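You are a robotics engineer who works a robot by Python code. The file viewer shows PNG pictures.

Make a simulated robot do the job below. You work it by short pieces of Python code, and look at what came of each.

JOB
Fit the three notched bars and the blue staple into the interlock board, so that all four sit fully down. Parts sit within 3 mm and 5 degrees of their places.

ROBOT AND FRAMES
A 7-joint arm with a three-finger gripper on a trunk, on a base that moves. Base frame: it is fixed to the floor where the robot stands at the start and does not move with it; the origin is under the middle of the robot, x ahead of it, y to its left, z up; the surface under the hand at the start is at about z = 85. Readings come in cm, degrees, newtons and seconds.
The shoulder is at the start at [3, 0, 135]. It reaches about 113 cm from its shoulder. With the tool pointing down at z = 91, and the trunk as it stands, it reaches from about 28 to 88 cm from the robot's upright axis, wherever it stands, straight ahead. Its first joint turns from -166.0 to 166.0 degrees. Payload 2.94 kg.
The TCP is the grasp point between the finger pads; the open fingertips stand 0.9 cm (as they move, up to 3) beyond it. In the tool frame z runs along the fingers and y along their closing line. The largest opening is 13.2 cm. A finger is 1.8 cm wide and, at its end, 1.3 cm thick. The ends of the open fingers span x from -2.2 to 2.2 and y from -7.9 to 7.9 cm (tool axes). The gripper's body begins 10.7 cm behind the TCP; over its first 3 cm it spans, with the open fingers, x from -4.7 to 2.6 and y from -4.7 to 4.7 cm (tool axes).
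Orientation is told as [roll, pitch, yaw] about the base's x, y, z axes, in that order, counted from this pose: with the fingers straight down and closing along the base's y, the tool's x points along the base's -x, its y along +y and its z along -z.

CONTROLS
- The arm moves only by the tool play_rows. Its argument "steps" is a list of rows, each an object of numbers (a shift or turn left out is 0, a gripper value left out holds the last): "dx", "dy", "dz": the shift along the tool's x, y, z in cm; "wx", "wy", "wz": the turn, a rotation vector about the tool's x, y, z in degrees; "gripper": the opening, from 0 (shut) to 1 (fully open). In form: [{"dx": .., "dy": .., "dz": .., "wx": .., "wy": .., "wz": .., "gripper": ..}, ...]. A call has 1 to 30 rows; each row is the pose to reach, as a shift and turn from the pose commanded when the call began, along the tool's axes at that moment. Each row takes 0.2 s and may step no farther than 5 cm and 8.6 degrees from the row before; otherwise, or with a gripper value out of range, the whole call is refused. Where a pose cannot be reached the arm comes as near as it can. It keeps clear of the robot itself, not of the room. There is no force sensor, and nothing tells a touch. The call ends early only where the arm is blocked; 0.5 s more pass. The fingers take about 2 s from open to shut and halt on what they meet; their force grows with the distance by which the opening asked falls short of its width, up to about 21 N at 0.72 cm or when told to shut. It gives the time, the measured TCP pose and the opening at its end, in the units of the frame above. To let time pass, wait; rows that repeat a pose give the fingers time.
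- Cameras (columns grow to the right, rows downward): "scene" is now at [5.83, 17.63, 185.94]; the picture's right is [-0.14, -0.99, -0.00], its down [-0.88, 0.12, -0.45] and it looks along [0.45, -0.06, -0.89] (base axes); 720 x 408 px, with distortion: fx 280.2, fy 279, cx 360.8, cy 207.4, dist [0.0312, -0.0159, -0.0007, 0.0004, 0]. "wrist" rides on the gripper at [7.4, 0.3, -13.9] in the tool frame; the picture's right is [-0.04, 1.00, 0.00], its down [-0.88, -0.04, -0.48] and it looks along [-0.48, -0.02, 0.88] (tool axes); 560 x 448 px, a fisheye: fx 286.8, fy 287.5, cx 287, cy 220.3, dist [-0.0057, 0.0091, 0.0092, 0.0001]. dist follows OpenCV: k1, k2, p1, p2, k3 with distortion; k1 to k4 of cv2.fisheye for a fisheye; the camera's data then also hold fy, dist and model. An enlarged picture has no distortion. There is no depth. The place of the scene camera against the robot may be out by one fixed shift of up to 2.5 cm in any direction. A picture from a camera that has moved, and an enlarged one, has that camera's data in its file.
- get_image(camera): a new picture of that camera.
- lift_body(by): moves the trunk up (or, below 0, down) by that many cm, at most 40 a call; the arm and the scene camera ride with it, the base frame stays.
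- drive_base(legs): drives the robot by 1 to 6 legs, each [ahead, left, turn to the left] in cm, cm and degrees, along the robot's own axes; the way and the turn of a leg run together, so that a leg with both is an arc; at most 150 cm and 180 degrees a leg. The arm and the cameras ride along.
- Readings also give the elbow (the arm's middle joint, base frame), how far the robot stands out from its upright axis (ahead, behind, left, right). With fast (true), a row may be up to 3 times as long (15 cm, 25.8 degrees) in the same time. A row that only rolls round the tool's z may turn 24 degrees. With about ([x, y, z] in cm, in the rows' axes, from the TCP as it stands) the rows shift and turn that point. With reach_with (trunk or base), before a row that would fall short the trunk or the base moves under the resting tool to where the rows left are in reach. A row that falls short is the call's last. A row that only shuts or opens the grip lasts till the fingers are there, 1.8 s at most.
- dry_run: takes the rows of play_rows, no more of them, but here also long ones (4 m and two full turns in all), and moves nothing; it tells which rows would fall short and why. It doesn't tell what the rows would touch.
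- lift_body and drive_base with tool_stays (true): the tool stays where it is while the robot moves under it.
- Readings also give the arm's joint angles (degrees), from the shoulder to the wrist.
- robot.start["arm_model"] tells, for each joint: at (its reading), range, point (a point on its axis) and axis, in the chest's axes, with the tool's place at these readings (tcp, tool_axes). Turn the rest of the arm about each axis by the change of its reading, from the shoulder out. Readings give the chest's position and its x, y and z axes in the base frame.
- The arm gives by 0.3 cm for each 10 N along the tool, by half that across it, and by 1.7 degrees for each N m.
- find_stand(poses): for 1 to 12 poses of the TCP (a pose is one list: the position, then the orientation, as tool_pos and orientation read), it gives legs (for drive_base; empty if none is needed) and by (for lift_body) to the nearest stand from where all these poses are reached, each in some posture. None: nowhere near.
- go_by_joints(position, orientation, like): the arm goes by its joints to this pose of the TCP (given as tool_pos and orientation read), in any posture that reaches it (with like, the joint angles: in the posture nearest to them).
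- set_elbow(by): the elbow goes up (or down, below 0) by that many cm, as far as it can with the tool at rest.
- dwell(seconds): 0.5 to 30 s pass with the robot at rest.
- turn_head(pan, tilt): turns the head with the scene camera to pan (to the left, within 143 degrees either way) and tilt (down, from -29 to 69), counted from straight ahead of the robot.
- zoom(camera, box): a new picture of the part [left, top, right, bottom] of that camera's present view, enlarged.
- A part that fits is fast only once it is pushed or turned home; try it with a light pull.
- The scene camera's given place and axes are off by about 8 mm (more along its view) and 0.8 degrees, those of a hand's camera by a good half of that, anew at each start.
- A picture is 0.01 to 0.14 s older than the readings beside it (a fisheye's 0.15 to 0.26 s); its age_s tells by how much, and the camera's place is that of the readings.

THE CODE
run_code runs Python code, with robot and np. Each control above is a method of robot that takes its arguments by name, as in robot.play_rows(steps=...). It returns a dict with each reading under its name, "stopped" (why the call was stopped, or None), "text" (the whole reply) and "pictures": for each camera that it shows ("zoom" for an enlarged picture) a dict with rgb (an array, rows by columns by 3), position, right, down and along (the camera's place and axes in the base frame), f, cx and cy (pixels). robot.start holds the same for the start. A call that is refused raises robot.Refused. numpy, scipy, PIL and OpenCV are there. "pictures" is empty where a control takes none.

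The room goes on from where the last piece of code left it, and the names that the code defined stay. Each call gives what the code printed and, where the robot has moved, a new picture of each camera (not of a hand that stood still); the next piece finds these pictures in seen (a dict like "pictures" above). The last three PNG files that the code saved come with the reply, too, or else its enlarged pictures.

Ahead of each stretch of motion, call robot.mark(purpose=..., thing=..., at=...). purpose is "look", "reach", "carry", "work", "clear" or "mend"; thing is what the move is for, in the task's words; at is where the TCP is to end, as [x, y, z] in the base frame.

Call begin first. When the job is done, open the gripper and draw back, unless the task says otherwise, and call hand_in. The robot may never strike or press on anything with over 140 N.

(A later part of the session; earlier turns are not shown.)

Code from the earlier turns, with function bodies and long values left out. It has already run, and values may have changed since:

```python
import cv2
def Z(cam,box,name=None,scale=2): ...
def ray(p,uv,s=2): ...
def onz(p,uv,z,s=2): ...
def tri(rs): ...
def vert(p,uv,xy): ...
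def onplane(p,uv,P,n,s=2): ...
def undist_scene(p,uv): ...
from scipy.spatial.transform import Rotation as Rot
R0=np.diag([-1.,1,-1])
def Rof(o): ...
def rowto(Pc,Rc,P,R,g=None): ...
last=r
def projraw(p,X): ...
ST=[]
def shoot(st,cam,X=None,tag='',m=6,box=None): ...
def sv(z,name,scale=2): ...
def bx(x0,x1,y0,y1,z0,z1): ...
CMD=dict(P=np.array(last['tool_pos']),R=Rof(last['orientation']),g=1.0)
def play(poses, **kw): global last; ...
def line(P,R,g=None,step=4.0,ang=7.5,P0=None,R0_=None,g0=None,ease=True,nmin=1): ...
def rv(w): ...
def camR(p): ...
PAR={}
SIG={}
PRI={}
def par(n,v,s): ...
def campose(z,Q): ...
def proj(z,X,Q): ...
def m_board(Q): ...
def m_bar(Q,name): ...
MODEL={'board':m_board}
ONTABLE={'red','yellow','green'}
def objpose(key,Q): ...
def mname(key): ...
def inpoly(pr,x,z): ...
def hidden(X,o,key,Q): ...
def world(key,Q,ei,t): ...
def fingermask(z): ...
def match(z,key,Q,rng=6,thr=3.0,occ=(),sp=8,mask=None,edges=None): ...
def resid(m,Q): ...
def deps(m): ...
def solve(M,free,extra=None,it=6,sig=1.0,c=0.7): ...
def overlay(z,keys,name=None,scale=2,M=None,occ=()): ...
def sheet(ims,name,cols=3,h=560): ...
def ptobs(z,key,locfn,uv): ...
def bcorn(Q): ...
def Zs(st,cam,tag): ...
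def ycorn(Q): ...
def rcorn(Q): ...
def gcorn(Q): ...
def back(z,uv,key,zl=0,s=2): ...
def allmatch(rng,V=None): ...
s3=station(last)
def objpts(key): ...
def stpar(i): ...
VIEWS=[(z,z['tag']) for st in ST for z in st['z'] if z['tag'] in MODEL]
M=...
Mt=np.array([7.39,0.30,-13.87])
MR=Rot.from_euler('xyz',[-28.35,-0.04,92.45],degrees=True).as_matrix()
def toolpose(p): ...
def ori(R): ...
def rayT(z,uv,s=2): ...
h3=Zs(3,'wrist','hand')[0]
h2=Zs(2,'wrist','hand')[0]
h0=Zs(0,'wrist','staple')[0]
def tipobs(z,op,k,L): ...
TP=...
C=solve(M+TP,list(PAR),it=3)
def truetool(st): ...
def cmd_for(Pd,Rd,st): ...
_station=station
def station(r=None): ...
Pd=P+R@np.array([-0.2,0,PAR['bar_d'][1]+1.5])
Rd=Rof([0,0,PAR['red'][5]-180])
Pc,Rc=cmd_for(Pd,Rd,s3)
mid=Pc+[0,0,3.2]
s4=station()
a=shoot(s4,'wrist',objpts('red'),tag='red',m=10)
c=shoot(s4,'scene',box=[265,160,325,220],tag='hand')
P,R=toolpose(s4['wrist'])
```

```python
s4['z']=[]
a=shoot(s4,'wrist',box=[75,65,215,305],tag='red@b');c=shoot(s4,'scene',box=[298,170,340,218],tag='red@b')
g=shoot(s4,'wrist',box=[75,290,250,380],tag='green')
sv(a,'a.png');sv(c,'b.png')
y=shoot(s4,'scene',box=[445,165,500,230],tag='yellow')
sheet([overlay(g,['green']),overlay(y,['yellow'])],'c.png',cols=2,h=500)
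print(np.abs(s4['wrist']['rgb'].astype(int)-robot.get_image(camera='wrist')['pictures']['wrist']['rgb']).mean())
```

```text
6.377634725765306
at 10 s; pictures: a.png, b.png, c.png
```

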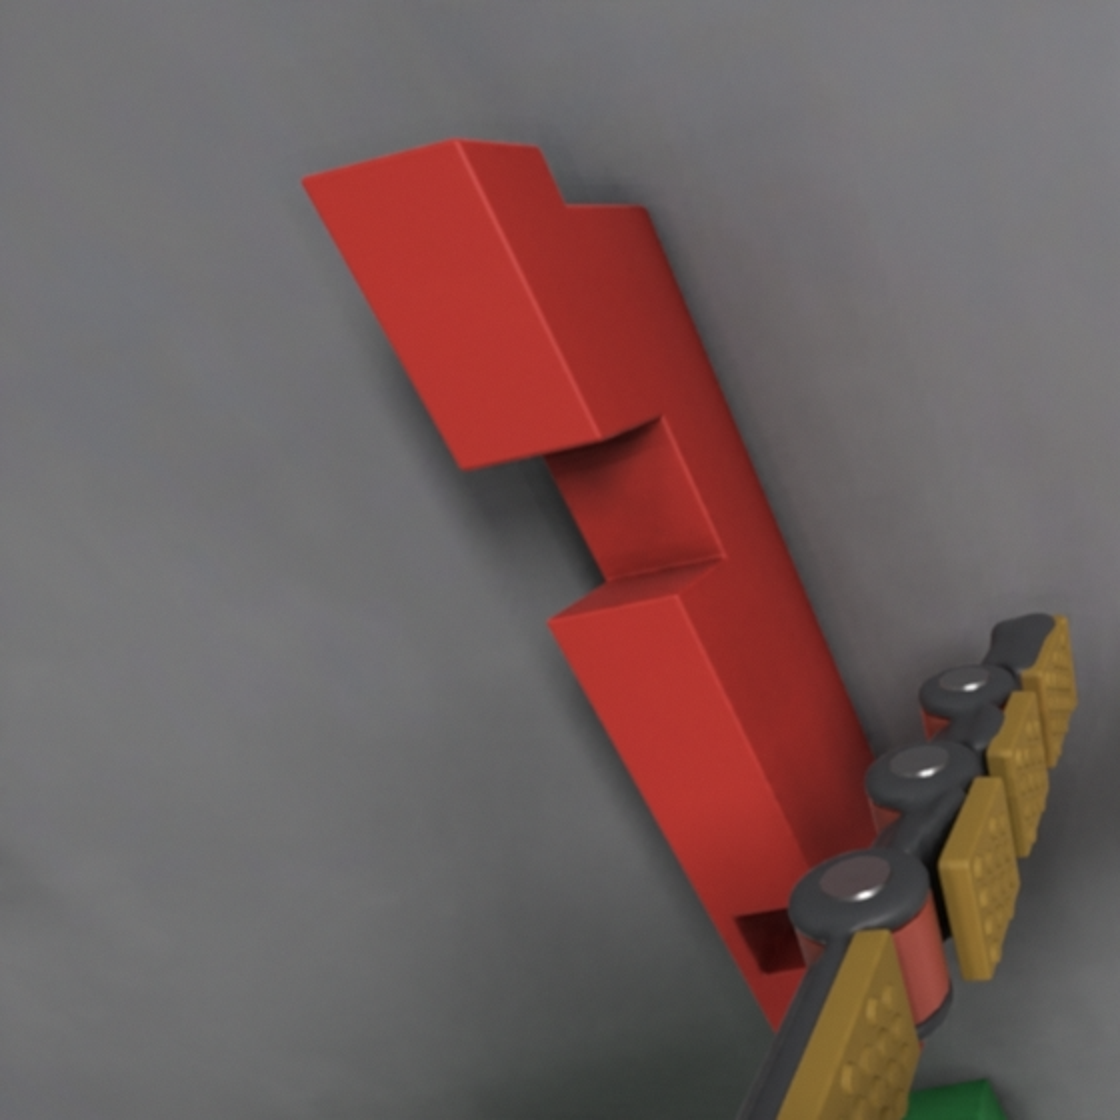

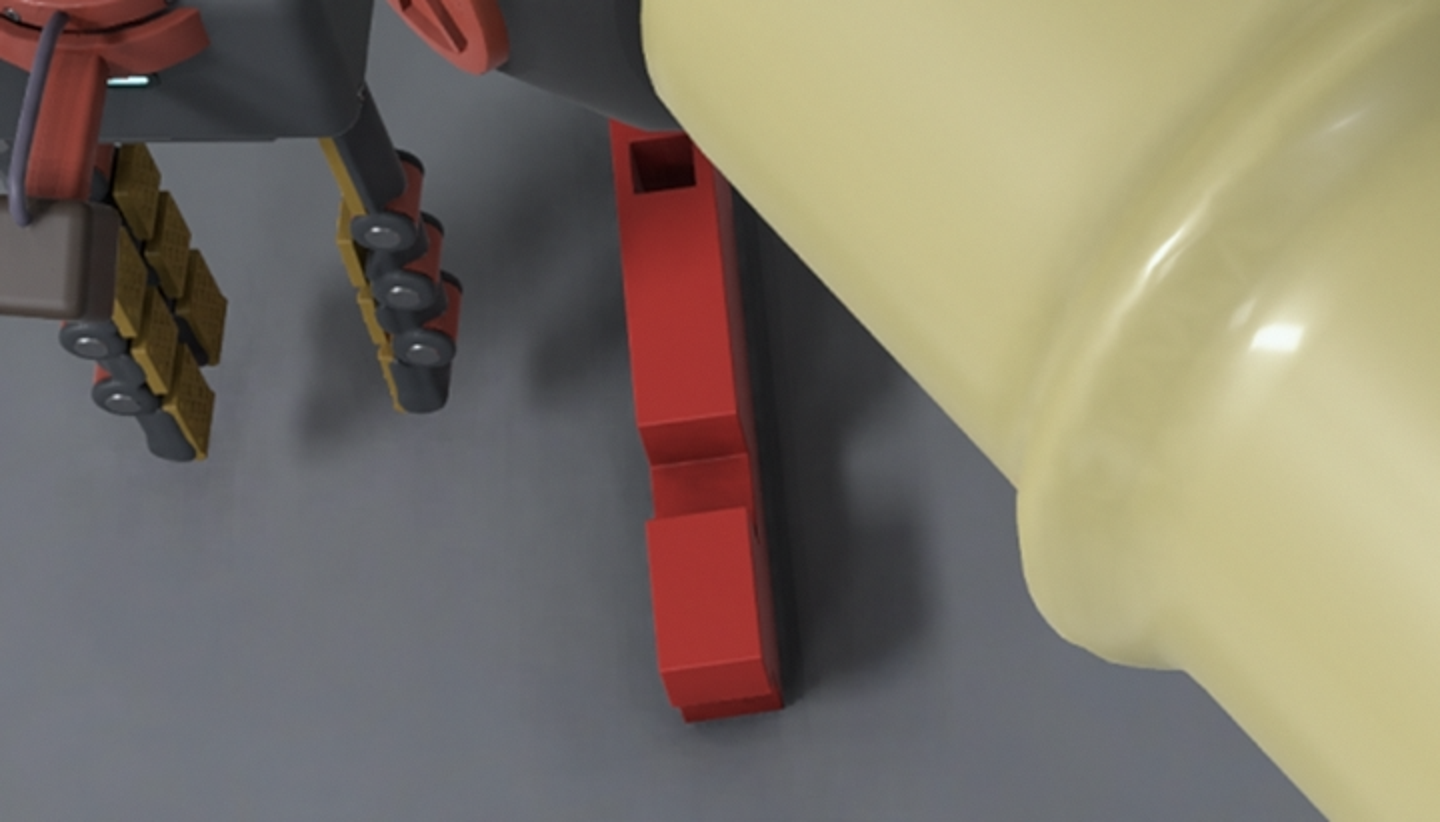

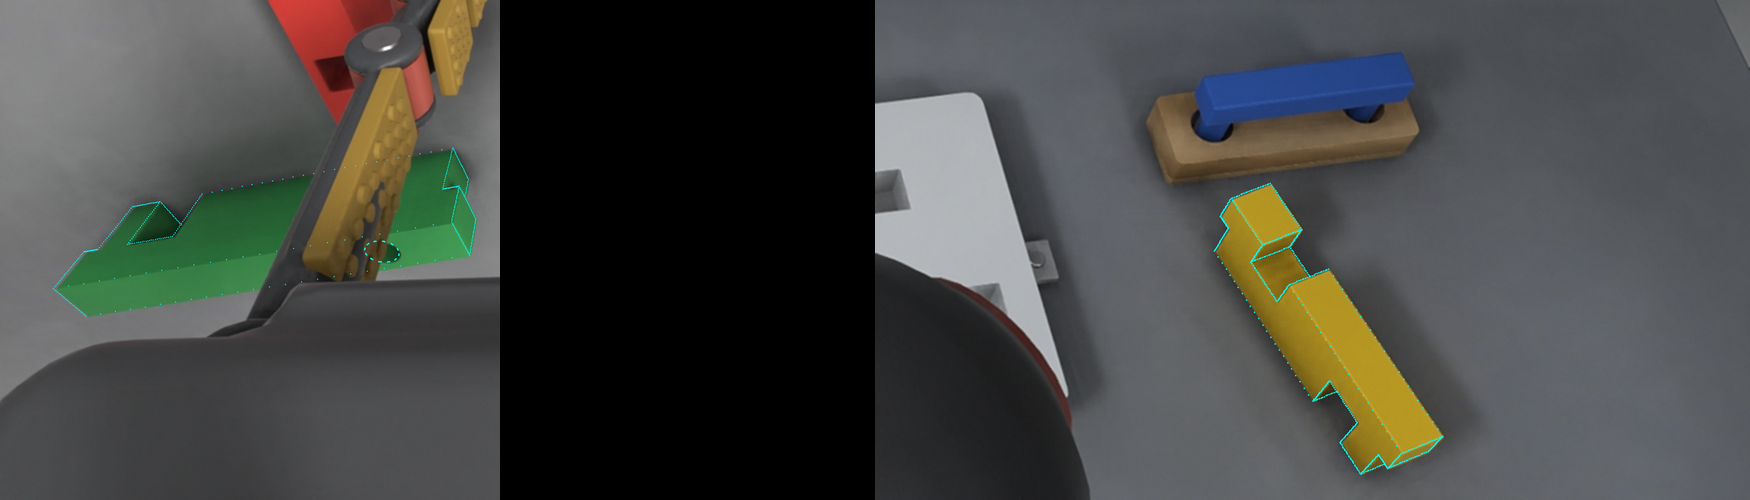

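```python
par('red@b',[71.5,52,0,0,0,183],[3,3,.001,.001,.001,8]);ONTABLE.add('red@b')
pm=[ptobs(a,'red@b',lambda Q:rcorn(Q)[2:8],[(679,594),(549,621),(600,437),(462,470),(458,139),(302,180)]),ptobs(c,'red@b',lambda Q:rcorn(Q)[2:8],[(638,425),(736,412),(647,520),(746,507),(660,669),(761,657)])]
solve(pm,['red@b'],it=5);print(PAR['red@b'],[m['fn'](PAR) for m in pm])
def colormask(z,name,grow=5):
    # True where the pixel is NOT near the part's colour
    hsv=cv2.cvtColor(cv2.GaussianBlur(z['rgb'],(0,0),1),cv2.COLOR_RGB2HSV).astype(int);h,s,v=hsv[...,0],hsv[...,1],hsv[...,2]
    m={'red':((h<6)|(h>172))&(s>150),'green':(h>50)&(h<85)&(s>90),'yellow':(h>19)&(h<32)&(s>150),'staple':(h>100)&(h<125)&(s>110)}[name]
    return ~(cv2.dilate(m.astype(np.uint8),np.ones((2*grow+1,)*2,np.uint8))>0)
NEW=[(a,'red@b',dict(mask=colormask(a,'red'))),(c,'red@b',dict(mask=colormask(c,'red'))),(g,'green',dict(mask=colormask(g,'green'))),(y,'yellow')]
VIEWS+=NEW
for rng in (5,2):
    M=allmatch(rng);C=solve(M+TP,list(PAR),it=2)
for k in ['wm','tips','tz','board','red@b','bar_d','red_d','w4']:print(k,PAR[k],C[k])
sheet([overlay(a,['red@b']),overlay(c,['red@b'])],'a.png',cols=2,h=600)
P,R=truetool(s4);print(P,ori(R),CMD['P'],ori(CMD['R']))
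```

```text
[ 71.905  52.288  -0.001  -0.      0.    181.196] [array([-1.998, -0.679, -3.285, -0.545,  0.334,  0.988, -1.552,  0.321, -2.37 , -2.373, -4.107, -2.2  ]), array([-3.569, -2.953, -2.321, -3.265, -4.083, -4.235, -2.835, -4.673, -4.015, -2.563, -2.943, -3.71 ])]
wm [ 0.183  0.124  0.174 -0.312  0.067  0.209] [0.02  0.038 0.069 0.053 0.056 0.066]
tips [2.923 2.754 0.896 0.873] [0.076 0.077 0.069 0.008]
tz [85.048] [0.088]
board [66.732 22.978 87.971 -0.01   0.085  0.406] [0.042 0.037 0.088 0.032 0.047 0.064]
red@b [ 71.849  52.254  -0.      0.      0.    181.21 ] [0.043 0.04  0.001 0.001 0.001 0.079]
bar_d [2.362 4.313 2.467 0.804 2.461] [0.003 0.006 0.01  0.005 0.009]
red_d [16.317  2.47   4.964 -4.712  1.502] [0.02  0.007 0.009 0.011 0.012]
w4 [-0.052 -0.007  0.045 -0.034  0.097  0.028] [0.046 0.043 0.036 0.058 0.067 0.061]
[72.523 61.342 91.019] [-0.105 -0.027 -7.756] [72.615 61.221 90.725] [ 0.073  0.069 -7.39 ]
at 10 s; pictures: none, as the robot has not moved
```

```python
from scipy.interpolate import CubicSpline
def spline(pts,R,g=None,step=3.5,ang=7.5,rspan=(0,1),gspan=(0,1),n=None):
    pts=np.array([CMD['P']]+[list(p) for p in pts],float);s=np.r_[0,np.cumsum(np.linalg.norm(np.diff(pts,axis=0),axis=1))]
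    # rounded corners (Chaikin)
    q=pts
    for _ in range(4):
        mid=np.stack([.75*q[:-1]+.25*q[1:],.25*q[:-1]+.75*q[1:]],1).reshape(-1,3);q=np.vstack([q[0],mid,q[-1]])
    s=np.r_[0,np.cumsum(np.linalg.norm(np.diff(q,axis=0),axis=1))];L=s[-1]
    Ra=CMD['R'];w=R if np.ndim(R)==1 else Rot.from_matrix(R@Ra.T).as_rotvec(degrees=True)
    n=n or int(np.ceil(max(L/step,np.linalg.norm(w)/ang/(rspan[1]-rspan[0]))))
    v=np.ones(n+1);v[0]=v[-1]=.5;ts=np.cumsum(v)/v.sum();out=[]
    for t in ts:
        P=np.array([np.interp(t*L,s,q[:,k]) for k in range(3)]);a=np.clip((t-rspan[0])/(rspan[1]-rspan[0]),0,1);b=np.clip((t-gspan[0])/(gspan[1]-gspan[0]),0,1)
        out.append((P,rv(w*a)@Ra,None if g is None else CMD['g']+(g-CMD['g'])*b))
    return out
P,R=objpose('red@b',PAR)
Pd=P+R@np.array([-0.2,0,PAR['bar_d'][1]+1.5]);Rd=Rof([0,0,PAR['red@b'][5]-180])
Pc=Pd+[0.1,-0.05,-0.22];Rc=Rof([0,0,PAR['red@b'][5]-180+0.15])
robot.mark(purpose='mend',thing='red notched bar',at=[float(x) for x in Pd])
tr=spline([CMD['P']+[0,0,5.5],Pc+[0,2,5.5],Pc+[0,0,3.8]],Rc,step=2.2,rspan=(.2,.9))
for t in tr:print(t[0])
play(tr)
s5=station()
a=shoot(s5,'wrist',objpts('red@b'),tag='red@b',m=10);overlay(a,['red@b'],'a.png')
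P,R=toolpose(s5['wrist']);print(P,ori(R),Pd)
```

```text
[72.615 61.221 91.712]
[72.615 61.218 93.686]
[72.564 60.451 95.444]
[72.444 58.639 96.139]
[72.314 56.671 96.15 ]
[72.201 54.716 95.916]
[72.149 52.96  95.081]
[72.149 52.208 94.441]
t 12.0 pos [71.95, 52.17, 94.73] ori [0.0, 0.0, 1.4] open 4.32 stopped None | cmd [72.149 52.208 94.441] j [-26.4, 49.3, 24.6, 67.5, 0.1, 38.1, 25.1] chest [7.84, 21.54, 134.99]
[71.917 52.235 94.601] [ 0.118 -0.012  1.366] [72.049 52.258 90.861]
at 12 s; pictures: scene, wrist, a.png
```

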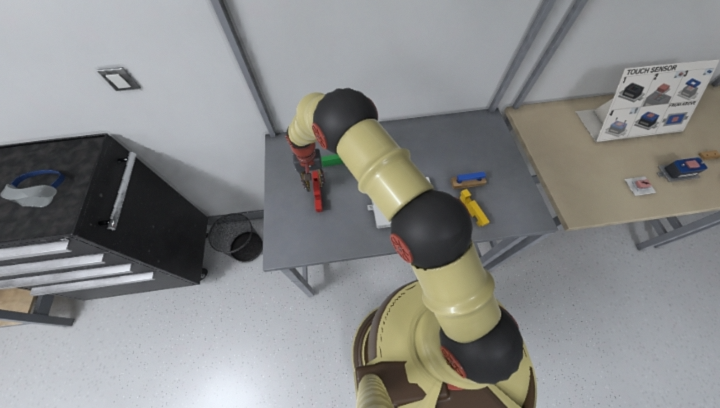

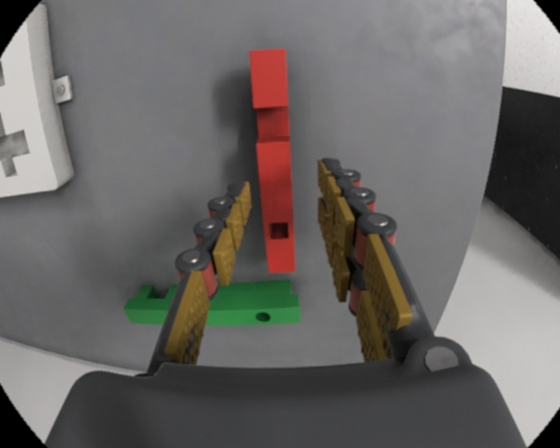

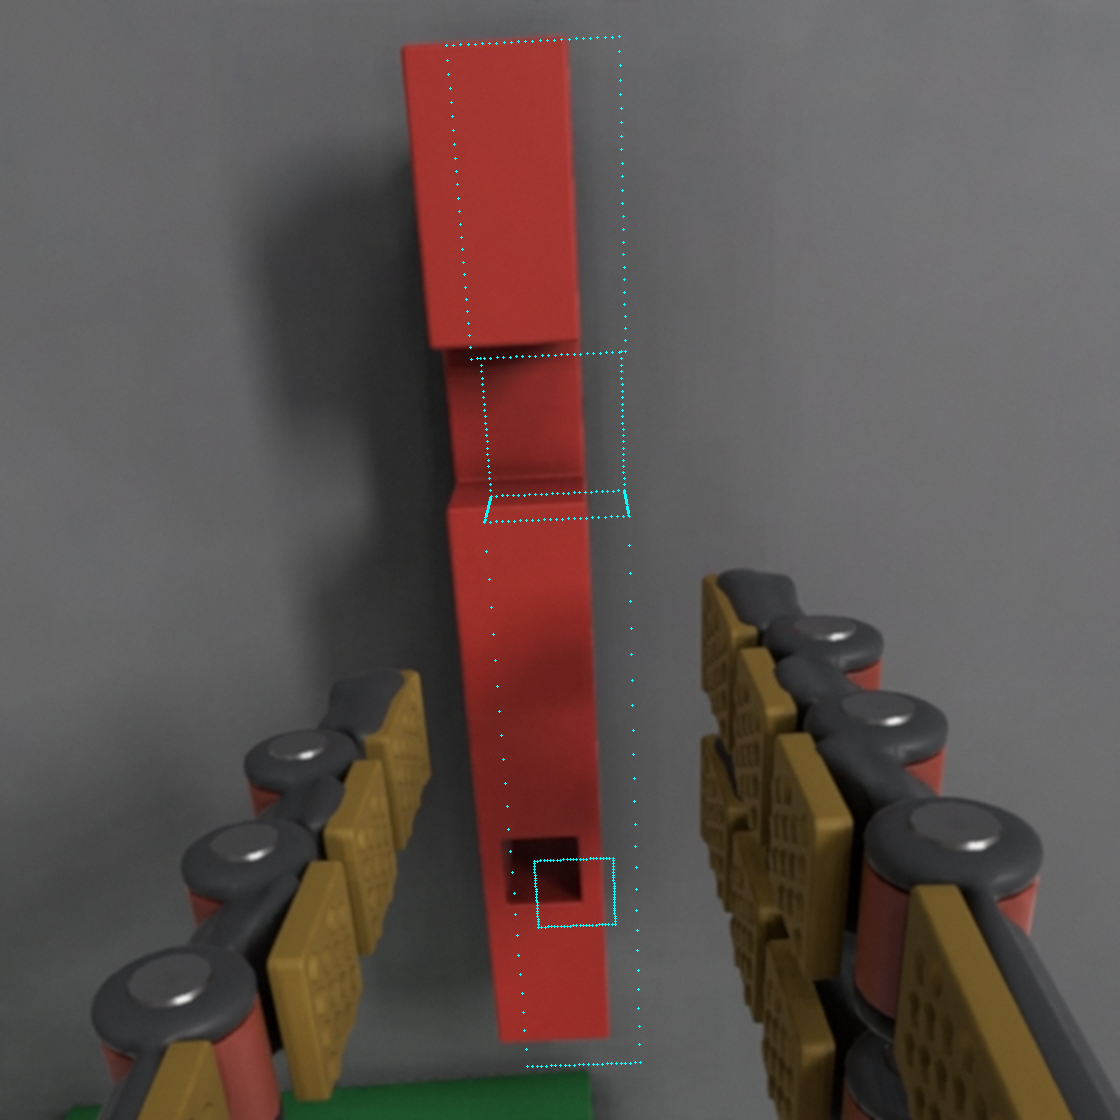

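```python
a0=a
w=robot.get_image(camera='wrist')['pictures']['wrist'];print(w['position'],s5['wrist']['position'],a0['position'],w['age_s'],a0['age_s'],s5['wrist']['age_s'])
a=shoot(s5,'wrist',objpts('red@b'),tag='red@b',m=10)
sheet([overlay(a0,['red@b']),overlay(a,['red@b'])],'a.png',cols=2,h=800)
print(a['position'],a['age_s'])
```

```text
[ 64.52  52.33 108.47] [ 64.52  52.33 108.47] [ 64.52  52.33 108.47] 0.23 0.23 0.23
[ 64.52  52.33 108.47] 0.23
at 12 s; pictures: a.png
```

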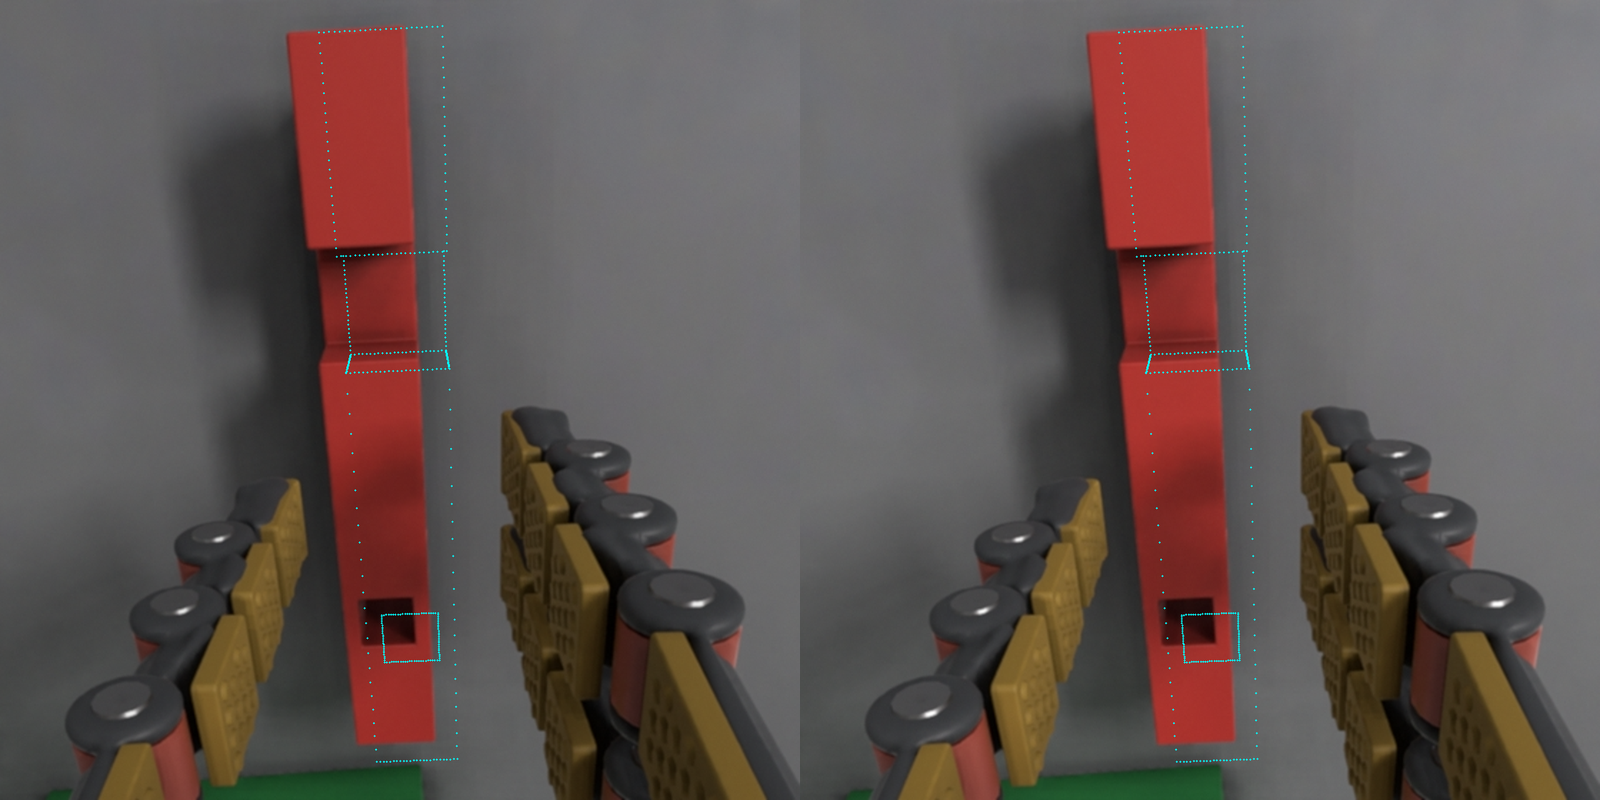

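```python
last=robot.dwell(seconds=0.5);print(last['t'],last['tool_pos'],last['orientation'])
s5['z']=[]
s6=station()
a=shoot(s6,'wrist',objpts('red@b'),tag='red@b',m=10);g=shoot(s6,'wrist',objpts('green'),tag='green',m=8);b=shoot(s6,'wrist',box=[0,0,100,205],tag='board')
sheet([overlay(a,['red@b']),overlay(g,['green']),overlay(b,['board'])],'a.png',cols=3,h=640)
P,R=toolpose(s6['wrist']);print(P,ori(R))
```

```text
12.5 [71.97, 52.19, 94.73] [-0.1, 0.0, 1.4]
[72.118 52.231 94.697] [-0.071 -0.052  1.377]
at 13 s; pictures: scene, wrist, a.png
```

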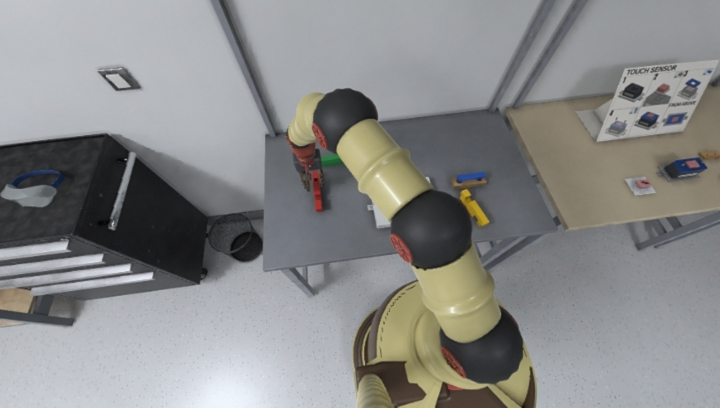

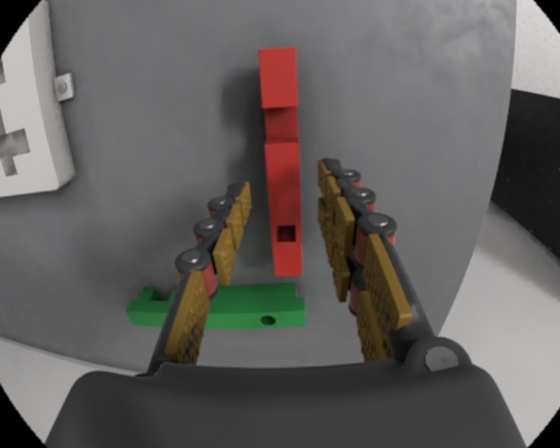

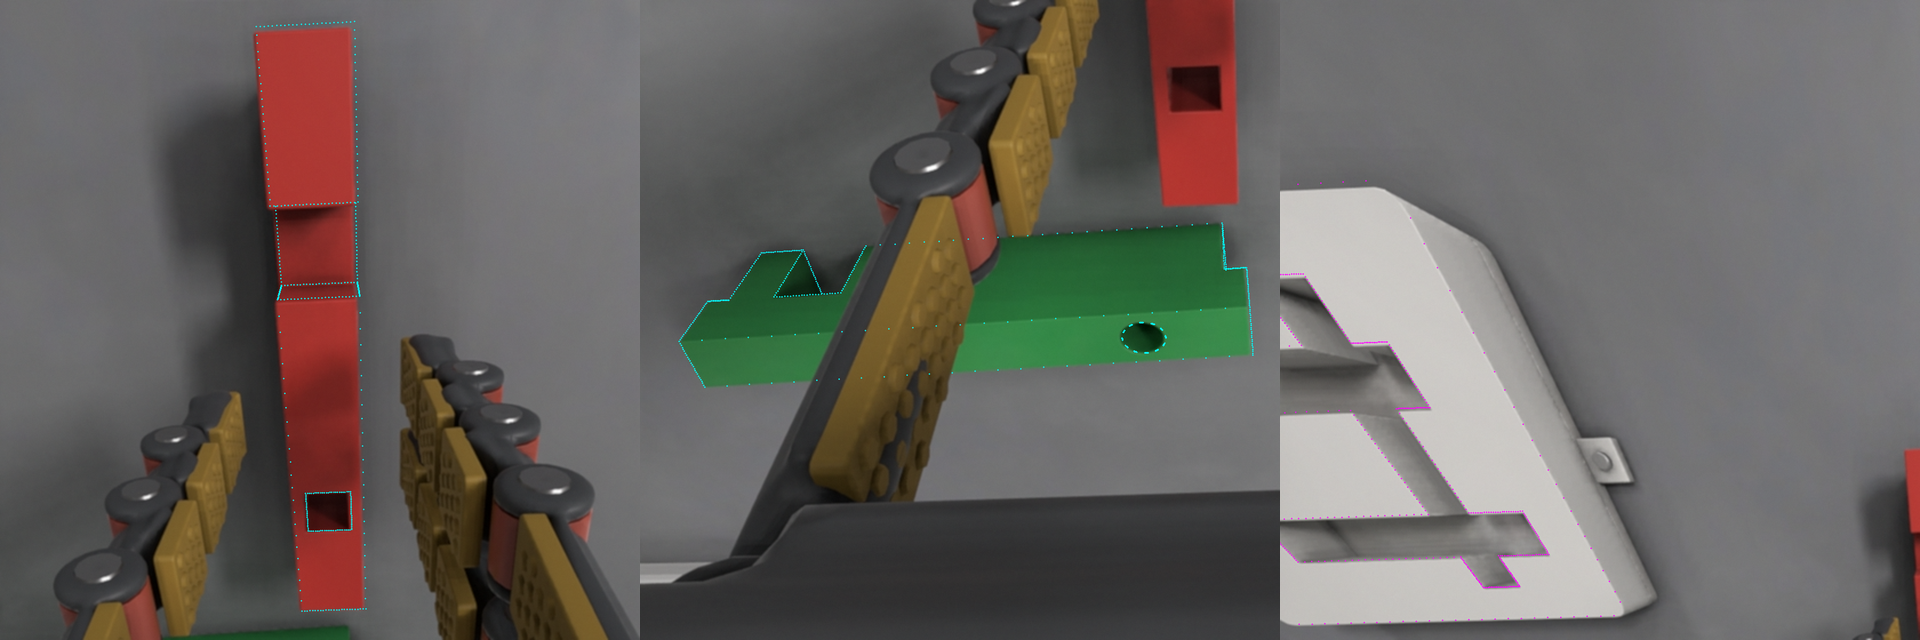

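```python
def setprior(st,readings):
    # readings: list of (P,R) estimates of the tool pose
    P=np.mean([p for p,_ in readings],0);R=Rot.from_matrix(np.array([r for _,r in readings])).mean().as_matrix()
    P0,Rr=toolpose(st['wrist']);k='w%d'%st['i']
    PRI[k]=np.r_[P+R@Mt-st['wrist']['position'],Rot.from_matrix(R@Rr.T).as_rotvec(degrees=True)];PAR[k]=PRI[k].copy()
for st in ST[1:5]:
    old=PAR['w%d'%st['i']].copy();setprior(st,[toolpose(st['wrist']),(st['P'],Rof(st['o']))]);PAR['w%d'%st['i']]=old
setprior(s6,[toolpose(s6['wrist']),(s6['P'],Rof(s6['o'])),toolpose(s5['wrist']),(s5['P'],Rof(s5['o']))])
def station(wait=True):
    global last
    rd=[(np.array(last['tool_pos']),Rof(last['orientation']))]
    if wait:
        last=robot.dwell(seconds=0.5)
    st=_station(last);st['cP']=CMD['P'].copy();st['cR']=CMD['R'].copy();stpar(st['i'])
    rs=[toolpose(st['wrist']),(st['P'],Rof(st['o']))]
    if wait and np.linalg.norm(rd[0][0]-st['P'])<0.25: rs+=rd
    setprior(st,rs);P,R=truetool(st);print('station',st['i'],P,ori(R),'open',st['opening'],'t',last['t']);return st
VIEWS+=[(a,'red@b',dict(mask=colormask(a,'red'))),(g,'green',dict(mask=colormask(g,'green'))),(b,'board')]
for rng in (6,2):
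    M=allmatch(rng);C=solve(M+TP,list(PAR),it=2)
for k in ['wm','tips','tz','board','red@b','bar_d','red_d']+['w%d'%i for i in range(7)]:print(k,PAR[k],C[k])
P,R=truetool(s6);print(P,ori(R),CMD['P'],ori(CMD['R']))
P,R=objpose('red@b',PAR)
Pd=P+R@np.array([-0.2,0,PAR['bar_d'][1]+1.5]);Rd=Rof([0,0,PAR['red@b'][5]-180])
Pc,Rc=cmd_for(Pd,Rd,s6);print(Pd,Pc,ori(Rc))
robot.mark(purpose='reach',thing='red notched bar',at=[float(x) for x in Pd])
play(line(Pc,Rc,step=1.4))
s7=station()
a=shoot(s7,'wrist',objpts('red@b'),tag='red@b',m=10);overlay(a,['red@b'],'a.png')
```

```text
wm [ 0.174  0.121  0.175 -0.326  0.099  0.185] [0.018 0.037 0.069 0.048 0.051 0.062]
tips [2.918 2.751 0.898 0.873] [0.076 0.077 0.069 0.008]
tz [85.03] [0.086]
board [66.728 22.948 87.955 -0.019  0.071  0.423] [0.04  0.035 0.085 0.029 0.042 0.061]
red@b [ 71.82   52.222  -0.      0.     -0.    181.248] [0.037 0.034 0.001 0.001 0.001 0.065]
bar_d [2.363 4.313 2.467 0.802 2.461] [0.003 0.006 0.01  0.005 0.009]
red_d [16.322  2.47   4.965 -4.713  1.501] [0.019 0.007 0.008 0.01  0.01 ]
w0 [ 0.298  0.518 -0.043  0.013 -0.032  0.09 ] [0.092 0.071 0.044 0.051 0.065 0.048]
w1 [-0.007 -0.003 -0.035  0.143 -0.115 -0.034] [0.052 0.051 0.038 0.053 0.066 0.046]
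w2 [-0.029 -0.102  0.02  -0.162  0.046 -0.014] [0.039 0.036 0.027 0.045 0.049 0.045]
w3 [ 0.059  0.04  -0.016  0.013  0.009 -0.007] [0.039 0.037 0.031 0.051 0.051 0.046]
w4 [-0.098 -0.04   0.04  -0.015  0.087  0.055] [0.038 0.037 0.032 0.053 0.057 0.05 ]
w5 [0. 0. 0. 0. 0. 0.] [0.06 0.06 0.06 0.1  0.1  0.1 ]
w6 [-0.117  0.023  0.102  0.09   0.003  0.007] [0.033 0.032 0.03  0.05  0.052 0.046]
[72.001 52.276 94.798] [ 0.019 -0.051  1.384] [72.149 52.208 94.441] [-0.    0.    1.36]
[72.02  52.226 90.844] [72.168 52.158 90.487] [-0.019  0.051  1.223]
t 13.9 pos [72.09, 52.22, 90.79] ori [-0.1, -0.1, 1.4] open 4.32 stopped None | cmd [72.168 52.158 90.487] j [-26.5, 53.4, 25.0, 65.0, 0.0, 36.2, 25.2] chest [7.81, 21.58, 134.99]
station 7 [72.13  52.246 90.758] [-0.075 -0.1    1.355] open 4.32 t 14.4
at 14 s; pictures: scene, wrist, a.png
```

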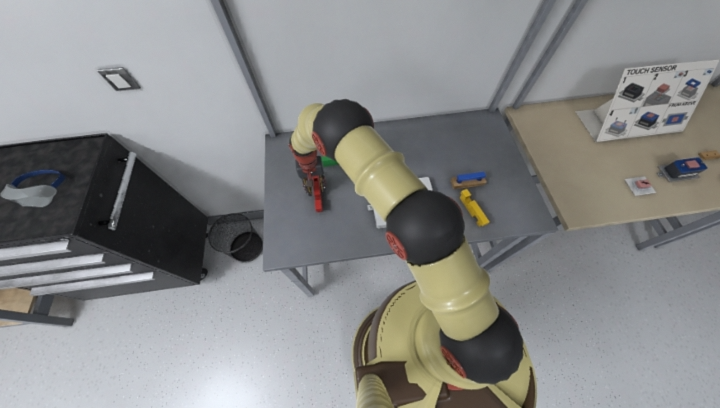

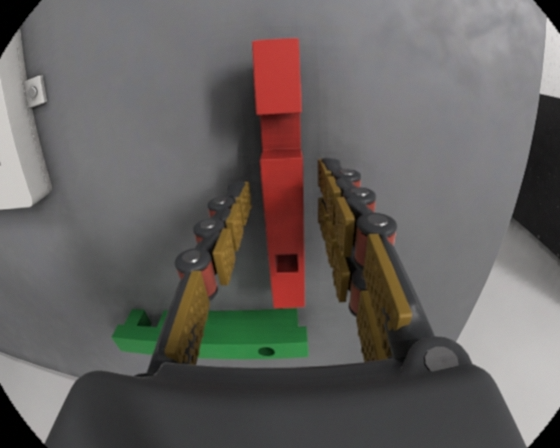

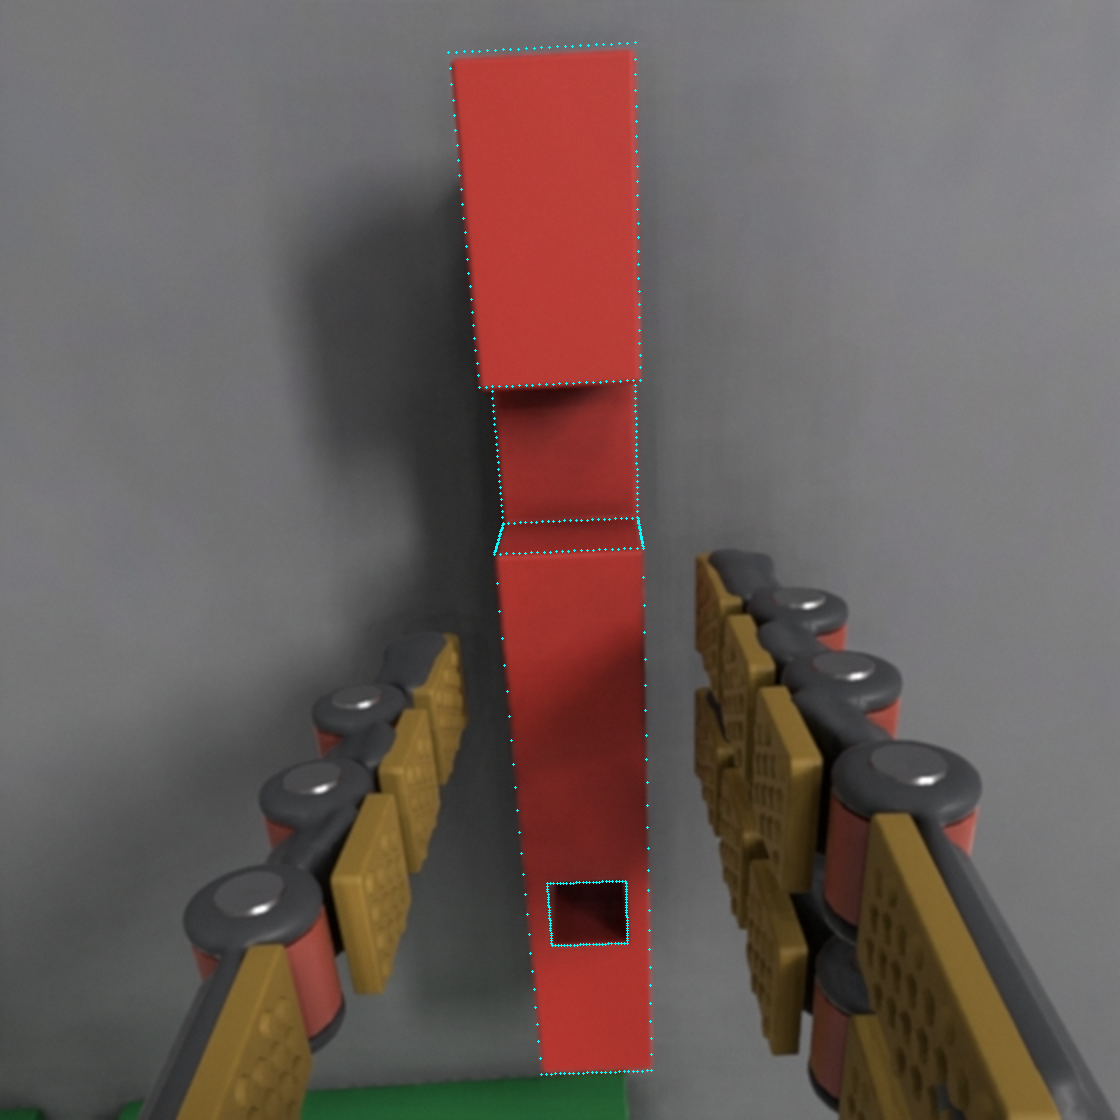

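```python
VIEWS+=[(a,'red@b',dict(mask=colormask(a,'red')))]
robot.mark(purpose='reach',thing='red notched bar',at=[float(x) for x in Pd])
play([(CMD['P'],CMD['R'],0.0)])
s8=station()
a=shoot(s8,'wrist',objpts('red@b'),tag='red@c',m=10);overlay(a,['red@b'],'a.png')
b=shoot(s8,'scene',box=[290,160,340,218],tag='hand');sv(b,'b.png')
```

```text
t 15.6 pos [72.09, 52.21, 90.75] ori [-0.2, 0.1, 1.2] open 2.39 stopped None | cmd [72.168 52.158 90.487] j [-26.5, 53.6, 24.9, 64.8, -0.1, 36.6, 25.4] chest [7.82, 21.58, 134.99]
station 8 [72.103 52.23  90.742] [-0.173  0.102  1.294] open 2.39 t 16.1
at 16 s; pictures: scene, wrist, a.png, b.png
```

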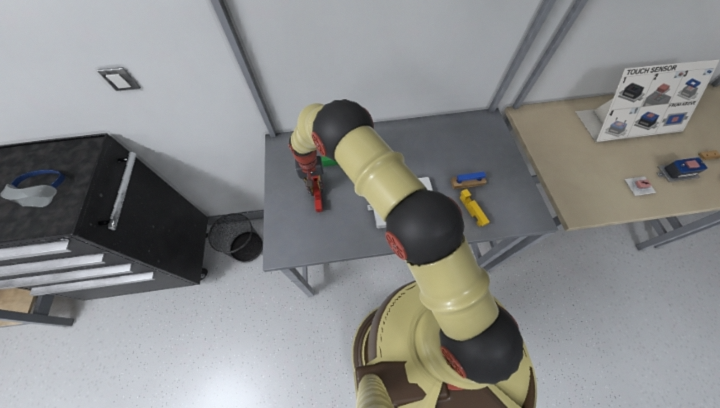

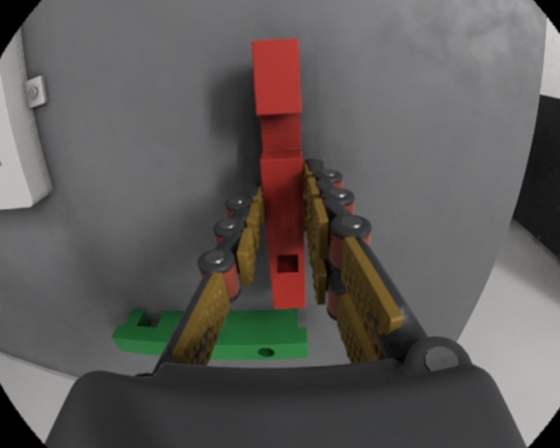

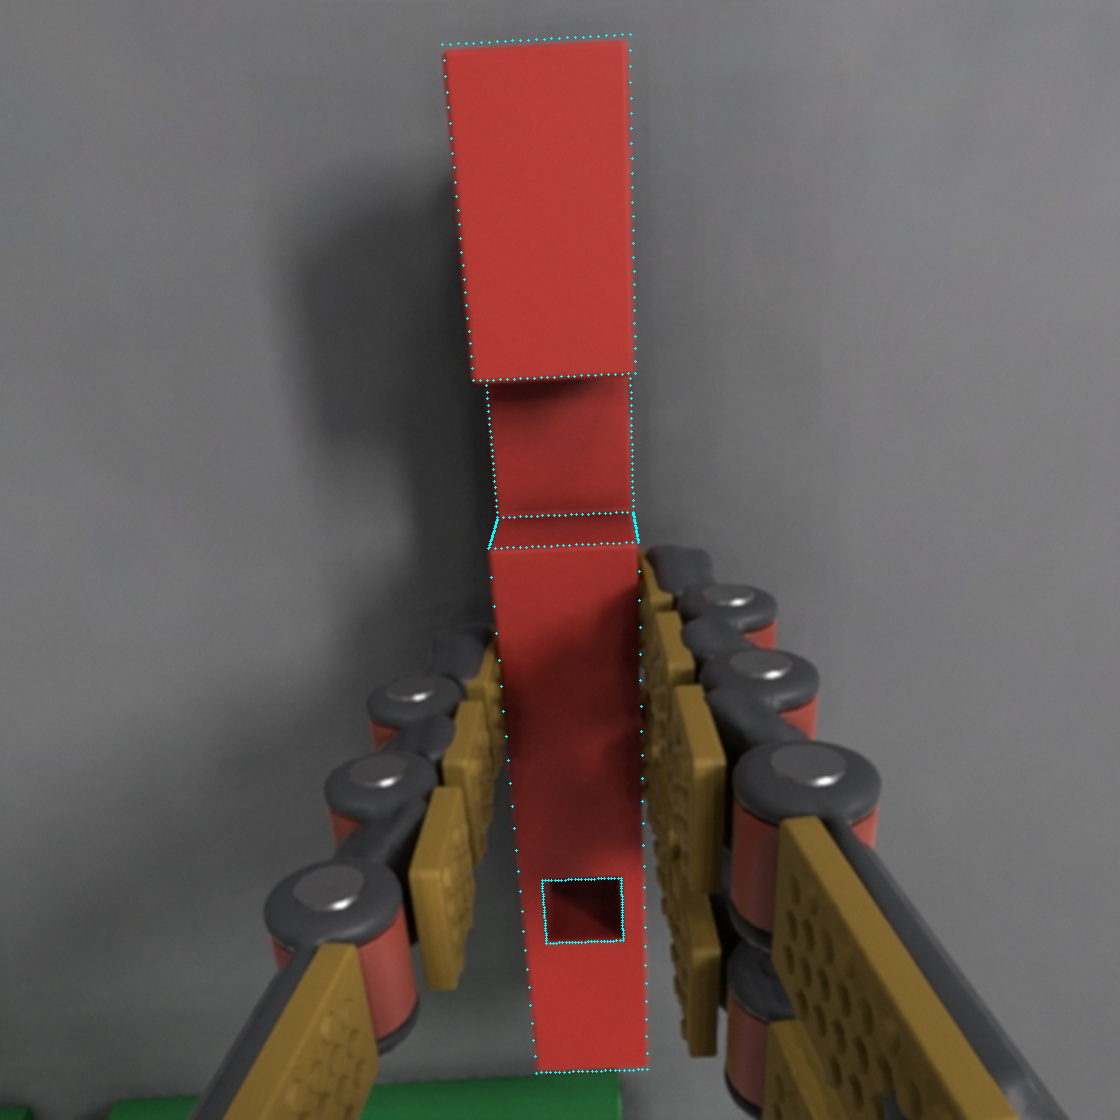

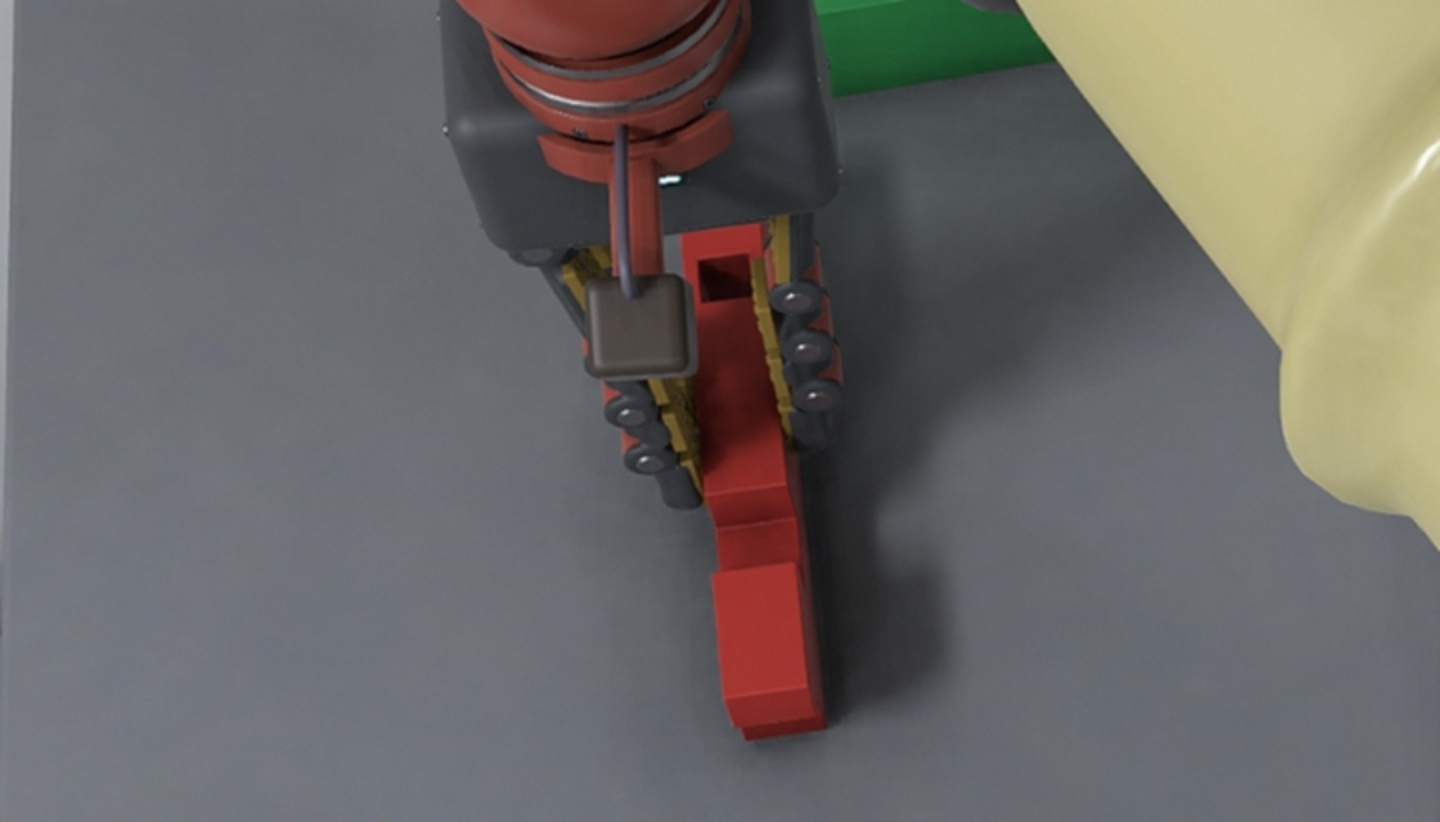

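```python
par('red@c',PAR['red@b'],[1,1,.001,.3,.1,2]);ONTABLE.add('red@c');PRI['red@c'][2:5]=0
VIEWS+=[(a,'red@c',dict(mask=colormask(a,'red')))]
for rng in (6,4,3):
    M=allmatch(rng);C=solve(M+TP,list(PAR),it=2)
for k in ['wm','tips','tz','board','red@b','red@c','bar_d','red_d','board_d','w7','w8']:print(k,PAR[k],C[k])
def peredge(m):
    r=resid(m,PAR);E,_=MODEL[mname(m['key'])](PAR)
    print('--',m['z']['st'],m['z']['cam'],m['key'],'f',m['z']['f'])
    for e in np.unique(m['ei']):
        k=m['ei']==e;print('   ',e,np.round(E[e].ravel(),1),k.sum(),'r %.2f sd %.2f g %.0f'%(np.median(r[k]),r[k].std(),np.median(m['g'][k])))
for m in M:
    if m['z']['st'] in(8,) :peredge(m)
sheet([overlay(a,['red@c']),overlay(Zs(3,'wrist','red')[0],['red'])],'a.png',cols=2,h=1000)
```

```text
wm [ 0.175  0.121  0.175 -0.328  0.093  0.187] [0.018 0.037 0.069 0.046 0.05  0.061]
tips [2.919 2.751 0.898 0.873] [0.076 0.077 0.069 0.008]
tz [84.991] [0.083]
board [66.732 22.942 87.917 -0.021  0.073  0.414] [0.039 0.034 0.083 0.029 0.042 0.06 ]
red@b [ 71.833  52.226  -0.      0.     -0.    181.235] [0.034 0.031 0.001 0.001 0.001 0.064]
red@c [ 71.859  52.205  -0.      0.038   0.001 181.317] [0.068 0.07  0.001 0.212 0.087 0.124]
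bar_d [2.364 4.316 2.468 0.803 2.451] [0.003 0.006 0.01  0.005 0.009]
red_d [16.33   2.474  4.971 -4.711  1.499] [0.019 0.006 0.007 0.009 0.009]
board_d [  2.491   2.503   2.486  -7.458 -11.975   4.532 -15.454   3.038 -10.995   3.228 -13.418   5.468 -17.383   7.45 ] [0.005 0.004 0.007 0.007 0.014 0.011 0.015 0.009 0.012 0.012 0.012 0.008 0.016 0.008]
w7 [-0.099 -0.079  0.108 -0.049  0.006  0.106] [0.033 0.034 0.029 0.088 0.079 0.052]
w8 [-0.028 -0.005  0.068 -0.051 -0.022 -0.088] [0.06  0.06  0.029 0.097 0.086 0.1  ]
-- 8 wrist red@c f 490.1
    12 [ 9.  -1.2  4.3  5.  -1.2  4.3] 20 r 0.06 sd 0.08 g 25
    13 [9.  1.2 4.3 5.  1.2 4.3] 20 r -0.04 sd 0.22 g 30
    14 [ 9.  -1.2  4.3  9.   1.2  4.3] 11 r 0.09 sd 0.06 g 25
    17 [ 5.  -1.2  4.3  5.   1.2  4.3] 10 r 0.02 sd 0.60 g 34
    18 [ 5.  -1.2  2.5  2.5 -1.2  2.5] 8 r -0.05 sd 0.15 g 21
    19 [5.  1.2 2.5 2.5 1.2 2.5] 8 r 0.01 sd 0.23 g 27
    21 [ 2.5 -1.2  2.5  2.5 -1.2  4.3] 2 r -0.12 sd 0.18 g 19
    22 [2.5 1.2 2.5 2.5 1.2 4.3] 2 r 0.35 sd 0.01 g 26
    23 [ 2.5 -1.2  2.5  2.5  1.2  2.5] 8 r -0.50 sd 0.14 g 10
    24 [ 2.5 -1.2  4.3 -9.  -1.2  4.3] 31 r -0.03 sd 0.53 g 23
    25 [ 2.5  1.2  4.3 -9.   1.2  4.3] 32 r 0.04 sd 0.70 g 23
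    26 [ 2.5 -1.2  4.3  2.5  1.2  4.3] 9 r 0.07 sd 0.08 g 12
    29 [-9.  -1.2  4.3 -9.   1.2  4.3] 6 r 0.25 sd 0.20 g 35
    36 [-5.5 -0.7  4.3 -4.  -0.7  4.3] 3 r 0.09 sd 0.24 g 37
    37 [-4.  -0.7  4.3 -4.   0.7  4.3] 4 r 0.03 sd 0.05 g 28
    38 [-4.   0.7  4.3 -5.5  0.7  4.3] 3 r -0.36 sd 0.10 g 16
    39 [-5.5  0.7  4.3 -5.5 -0.7  4.3] 4 r 0.26 sd 0.07 g 28
at 16 s; pictures: a.png
```

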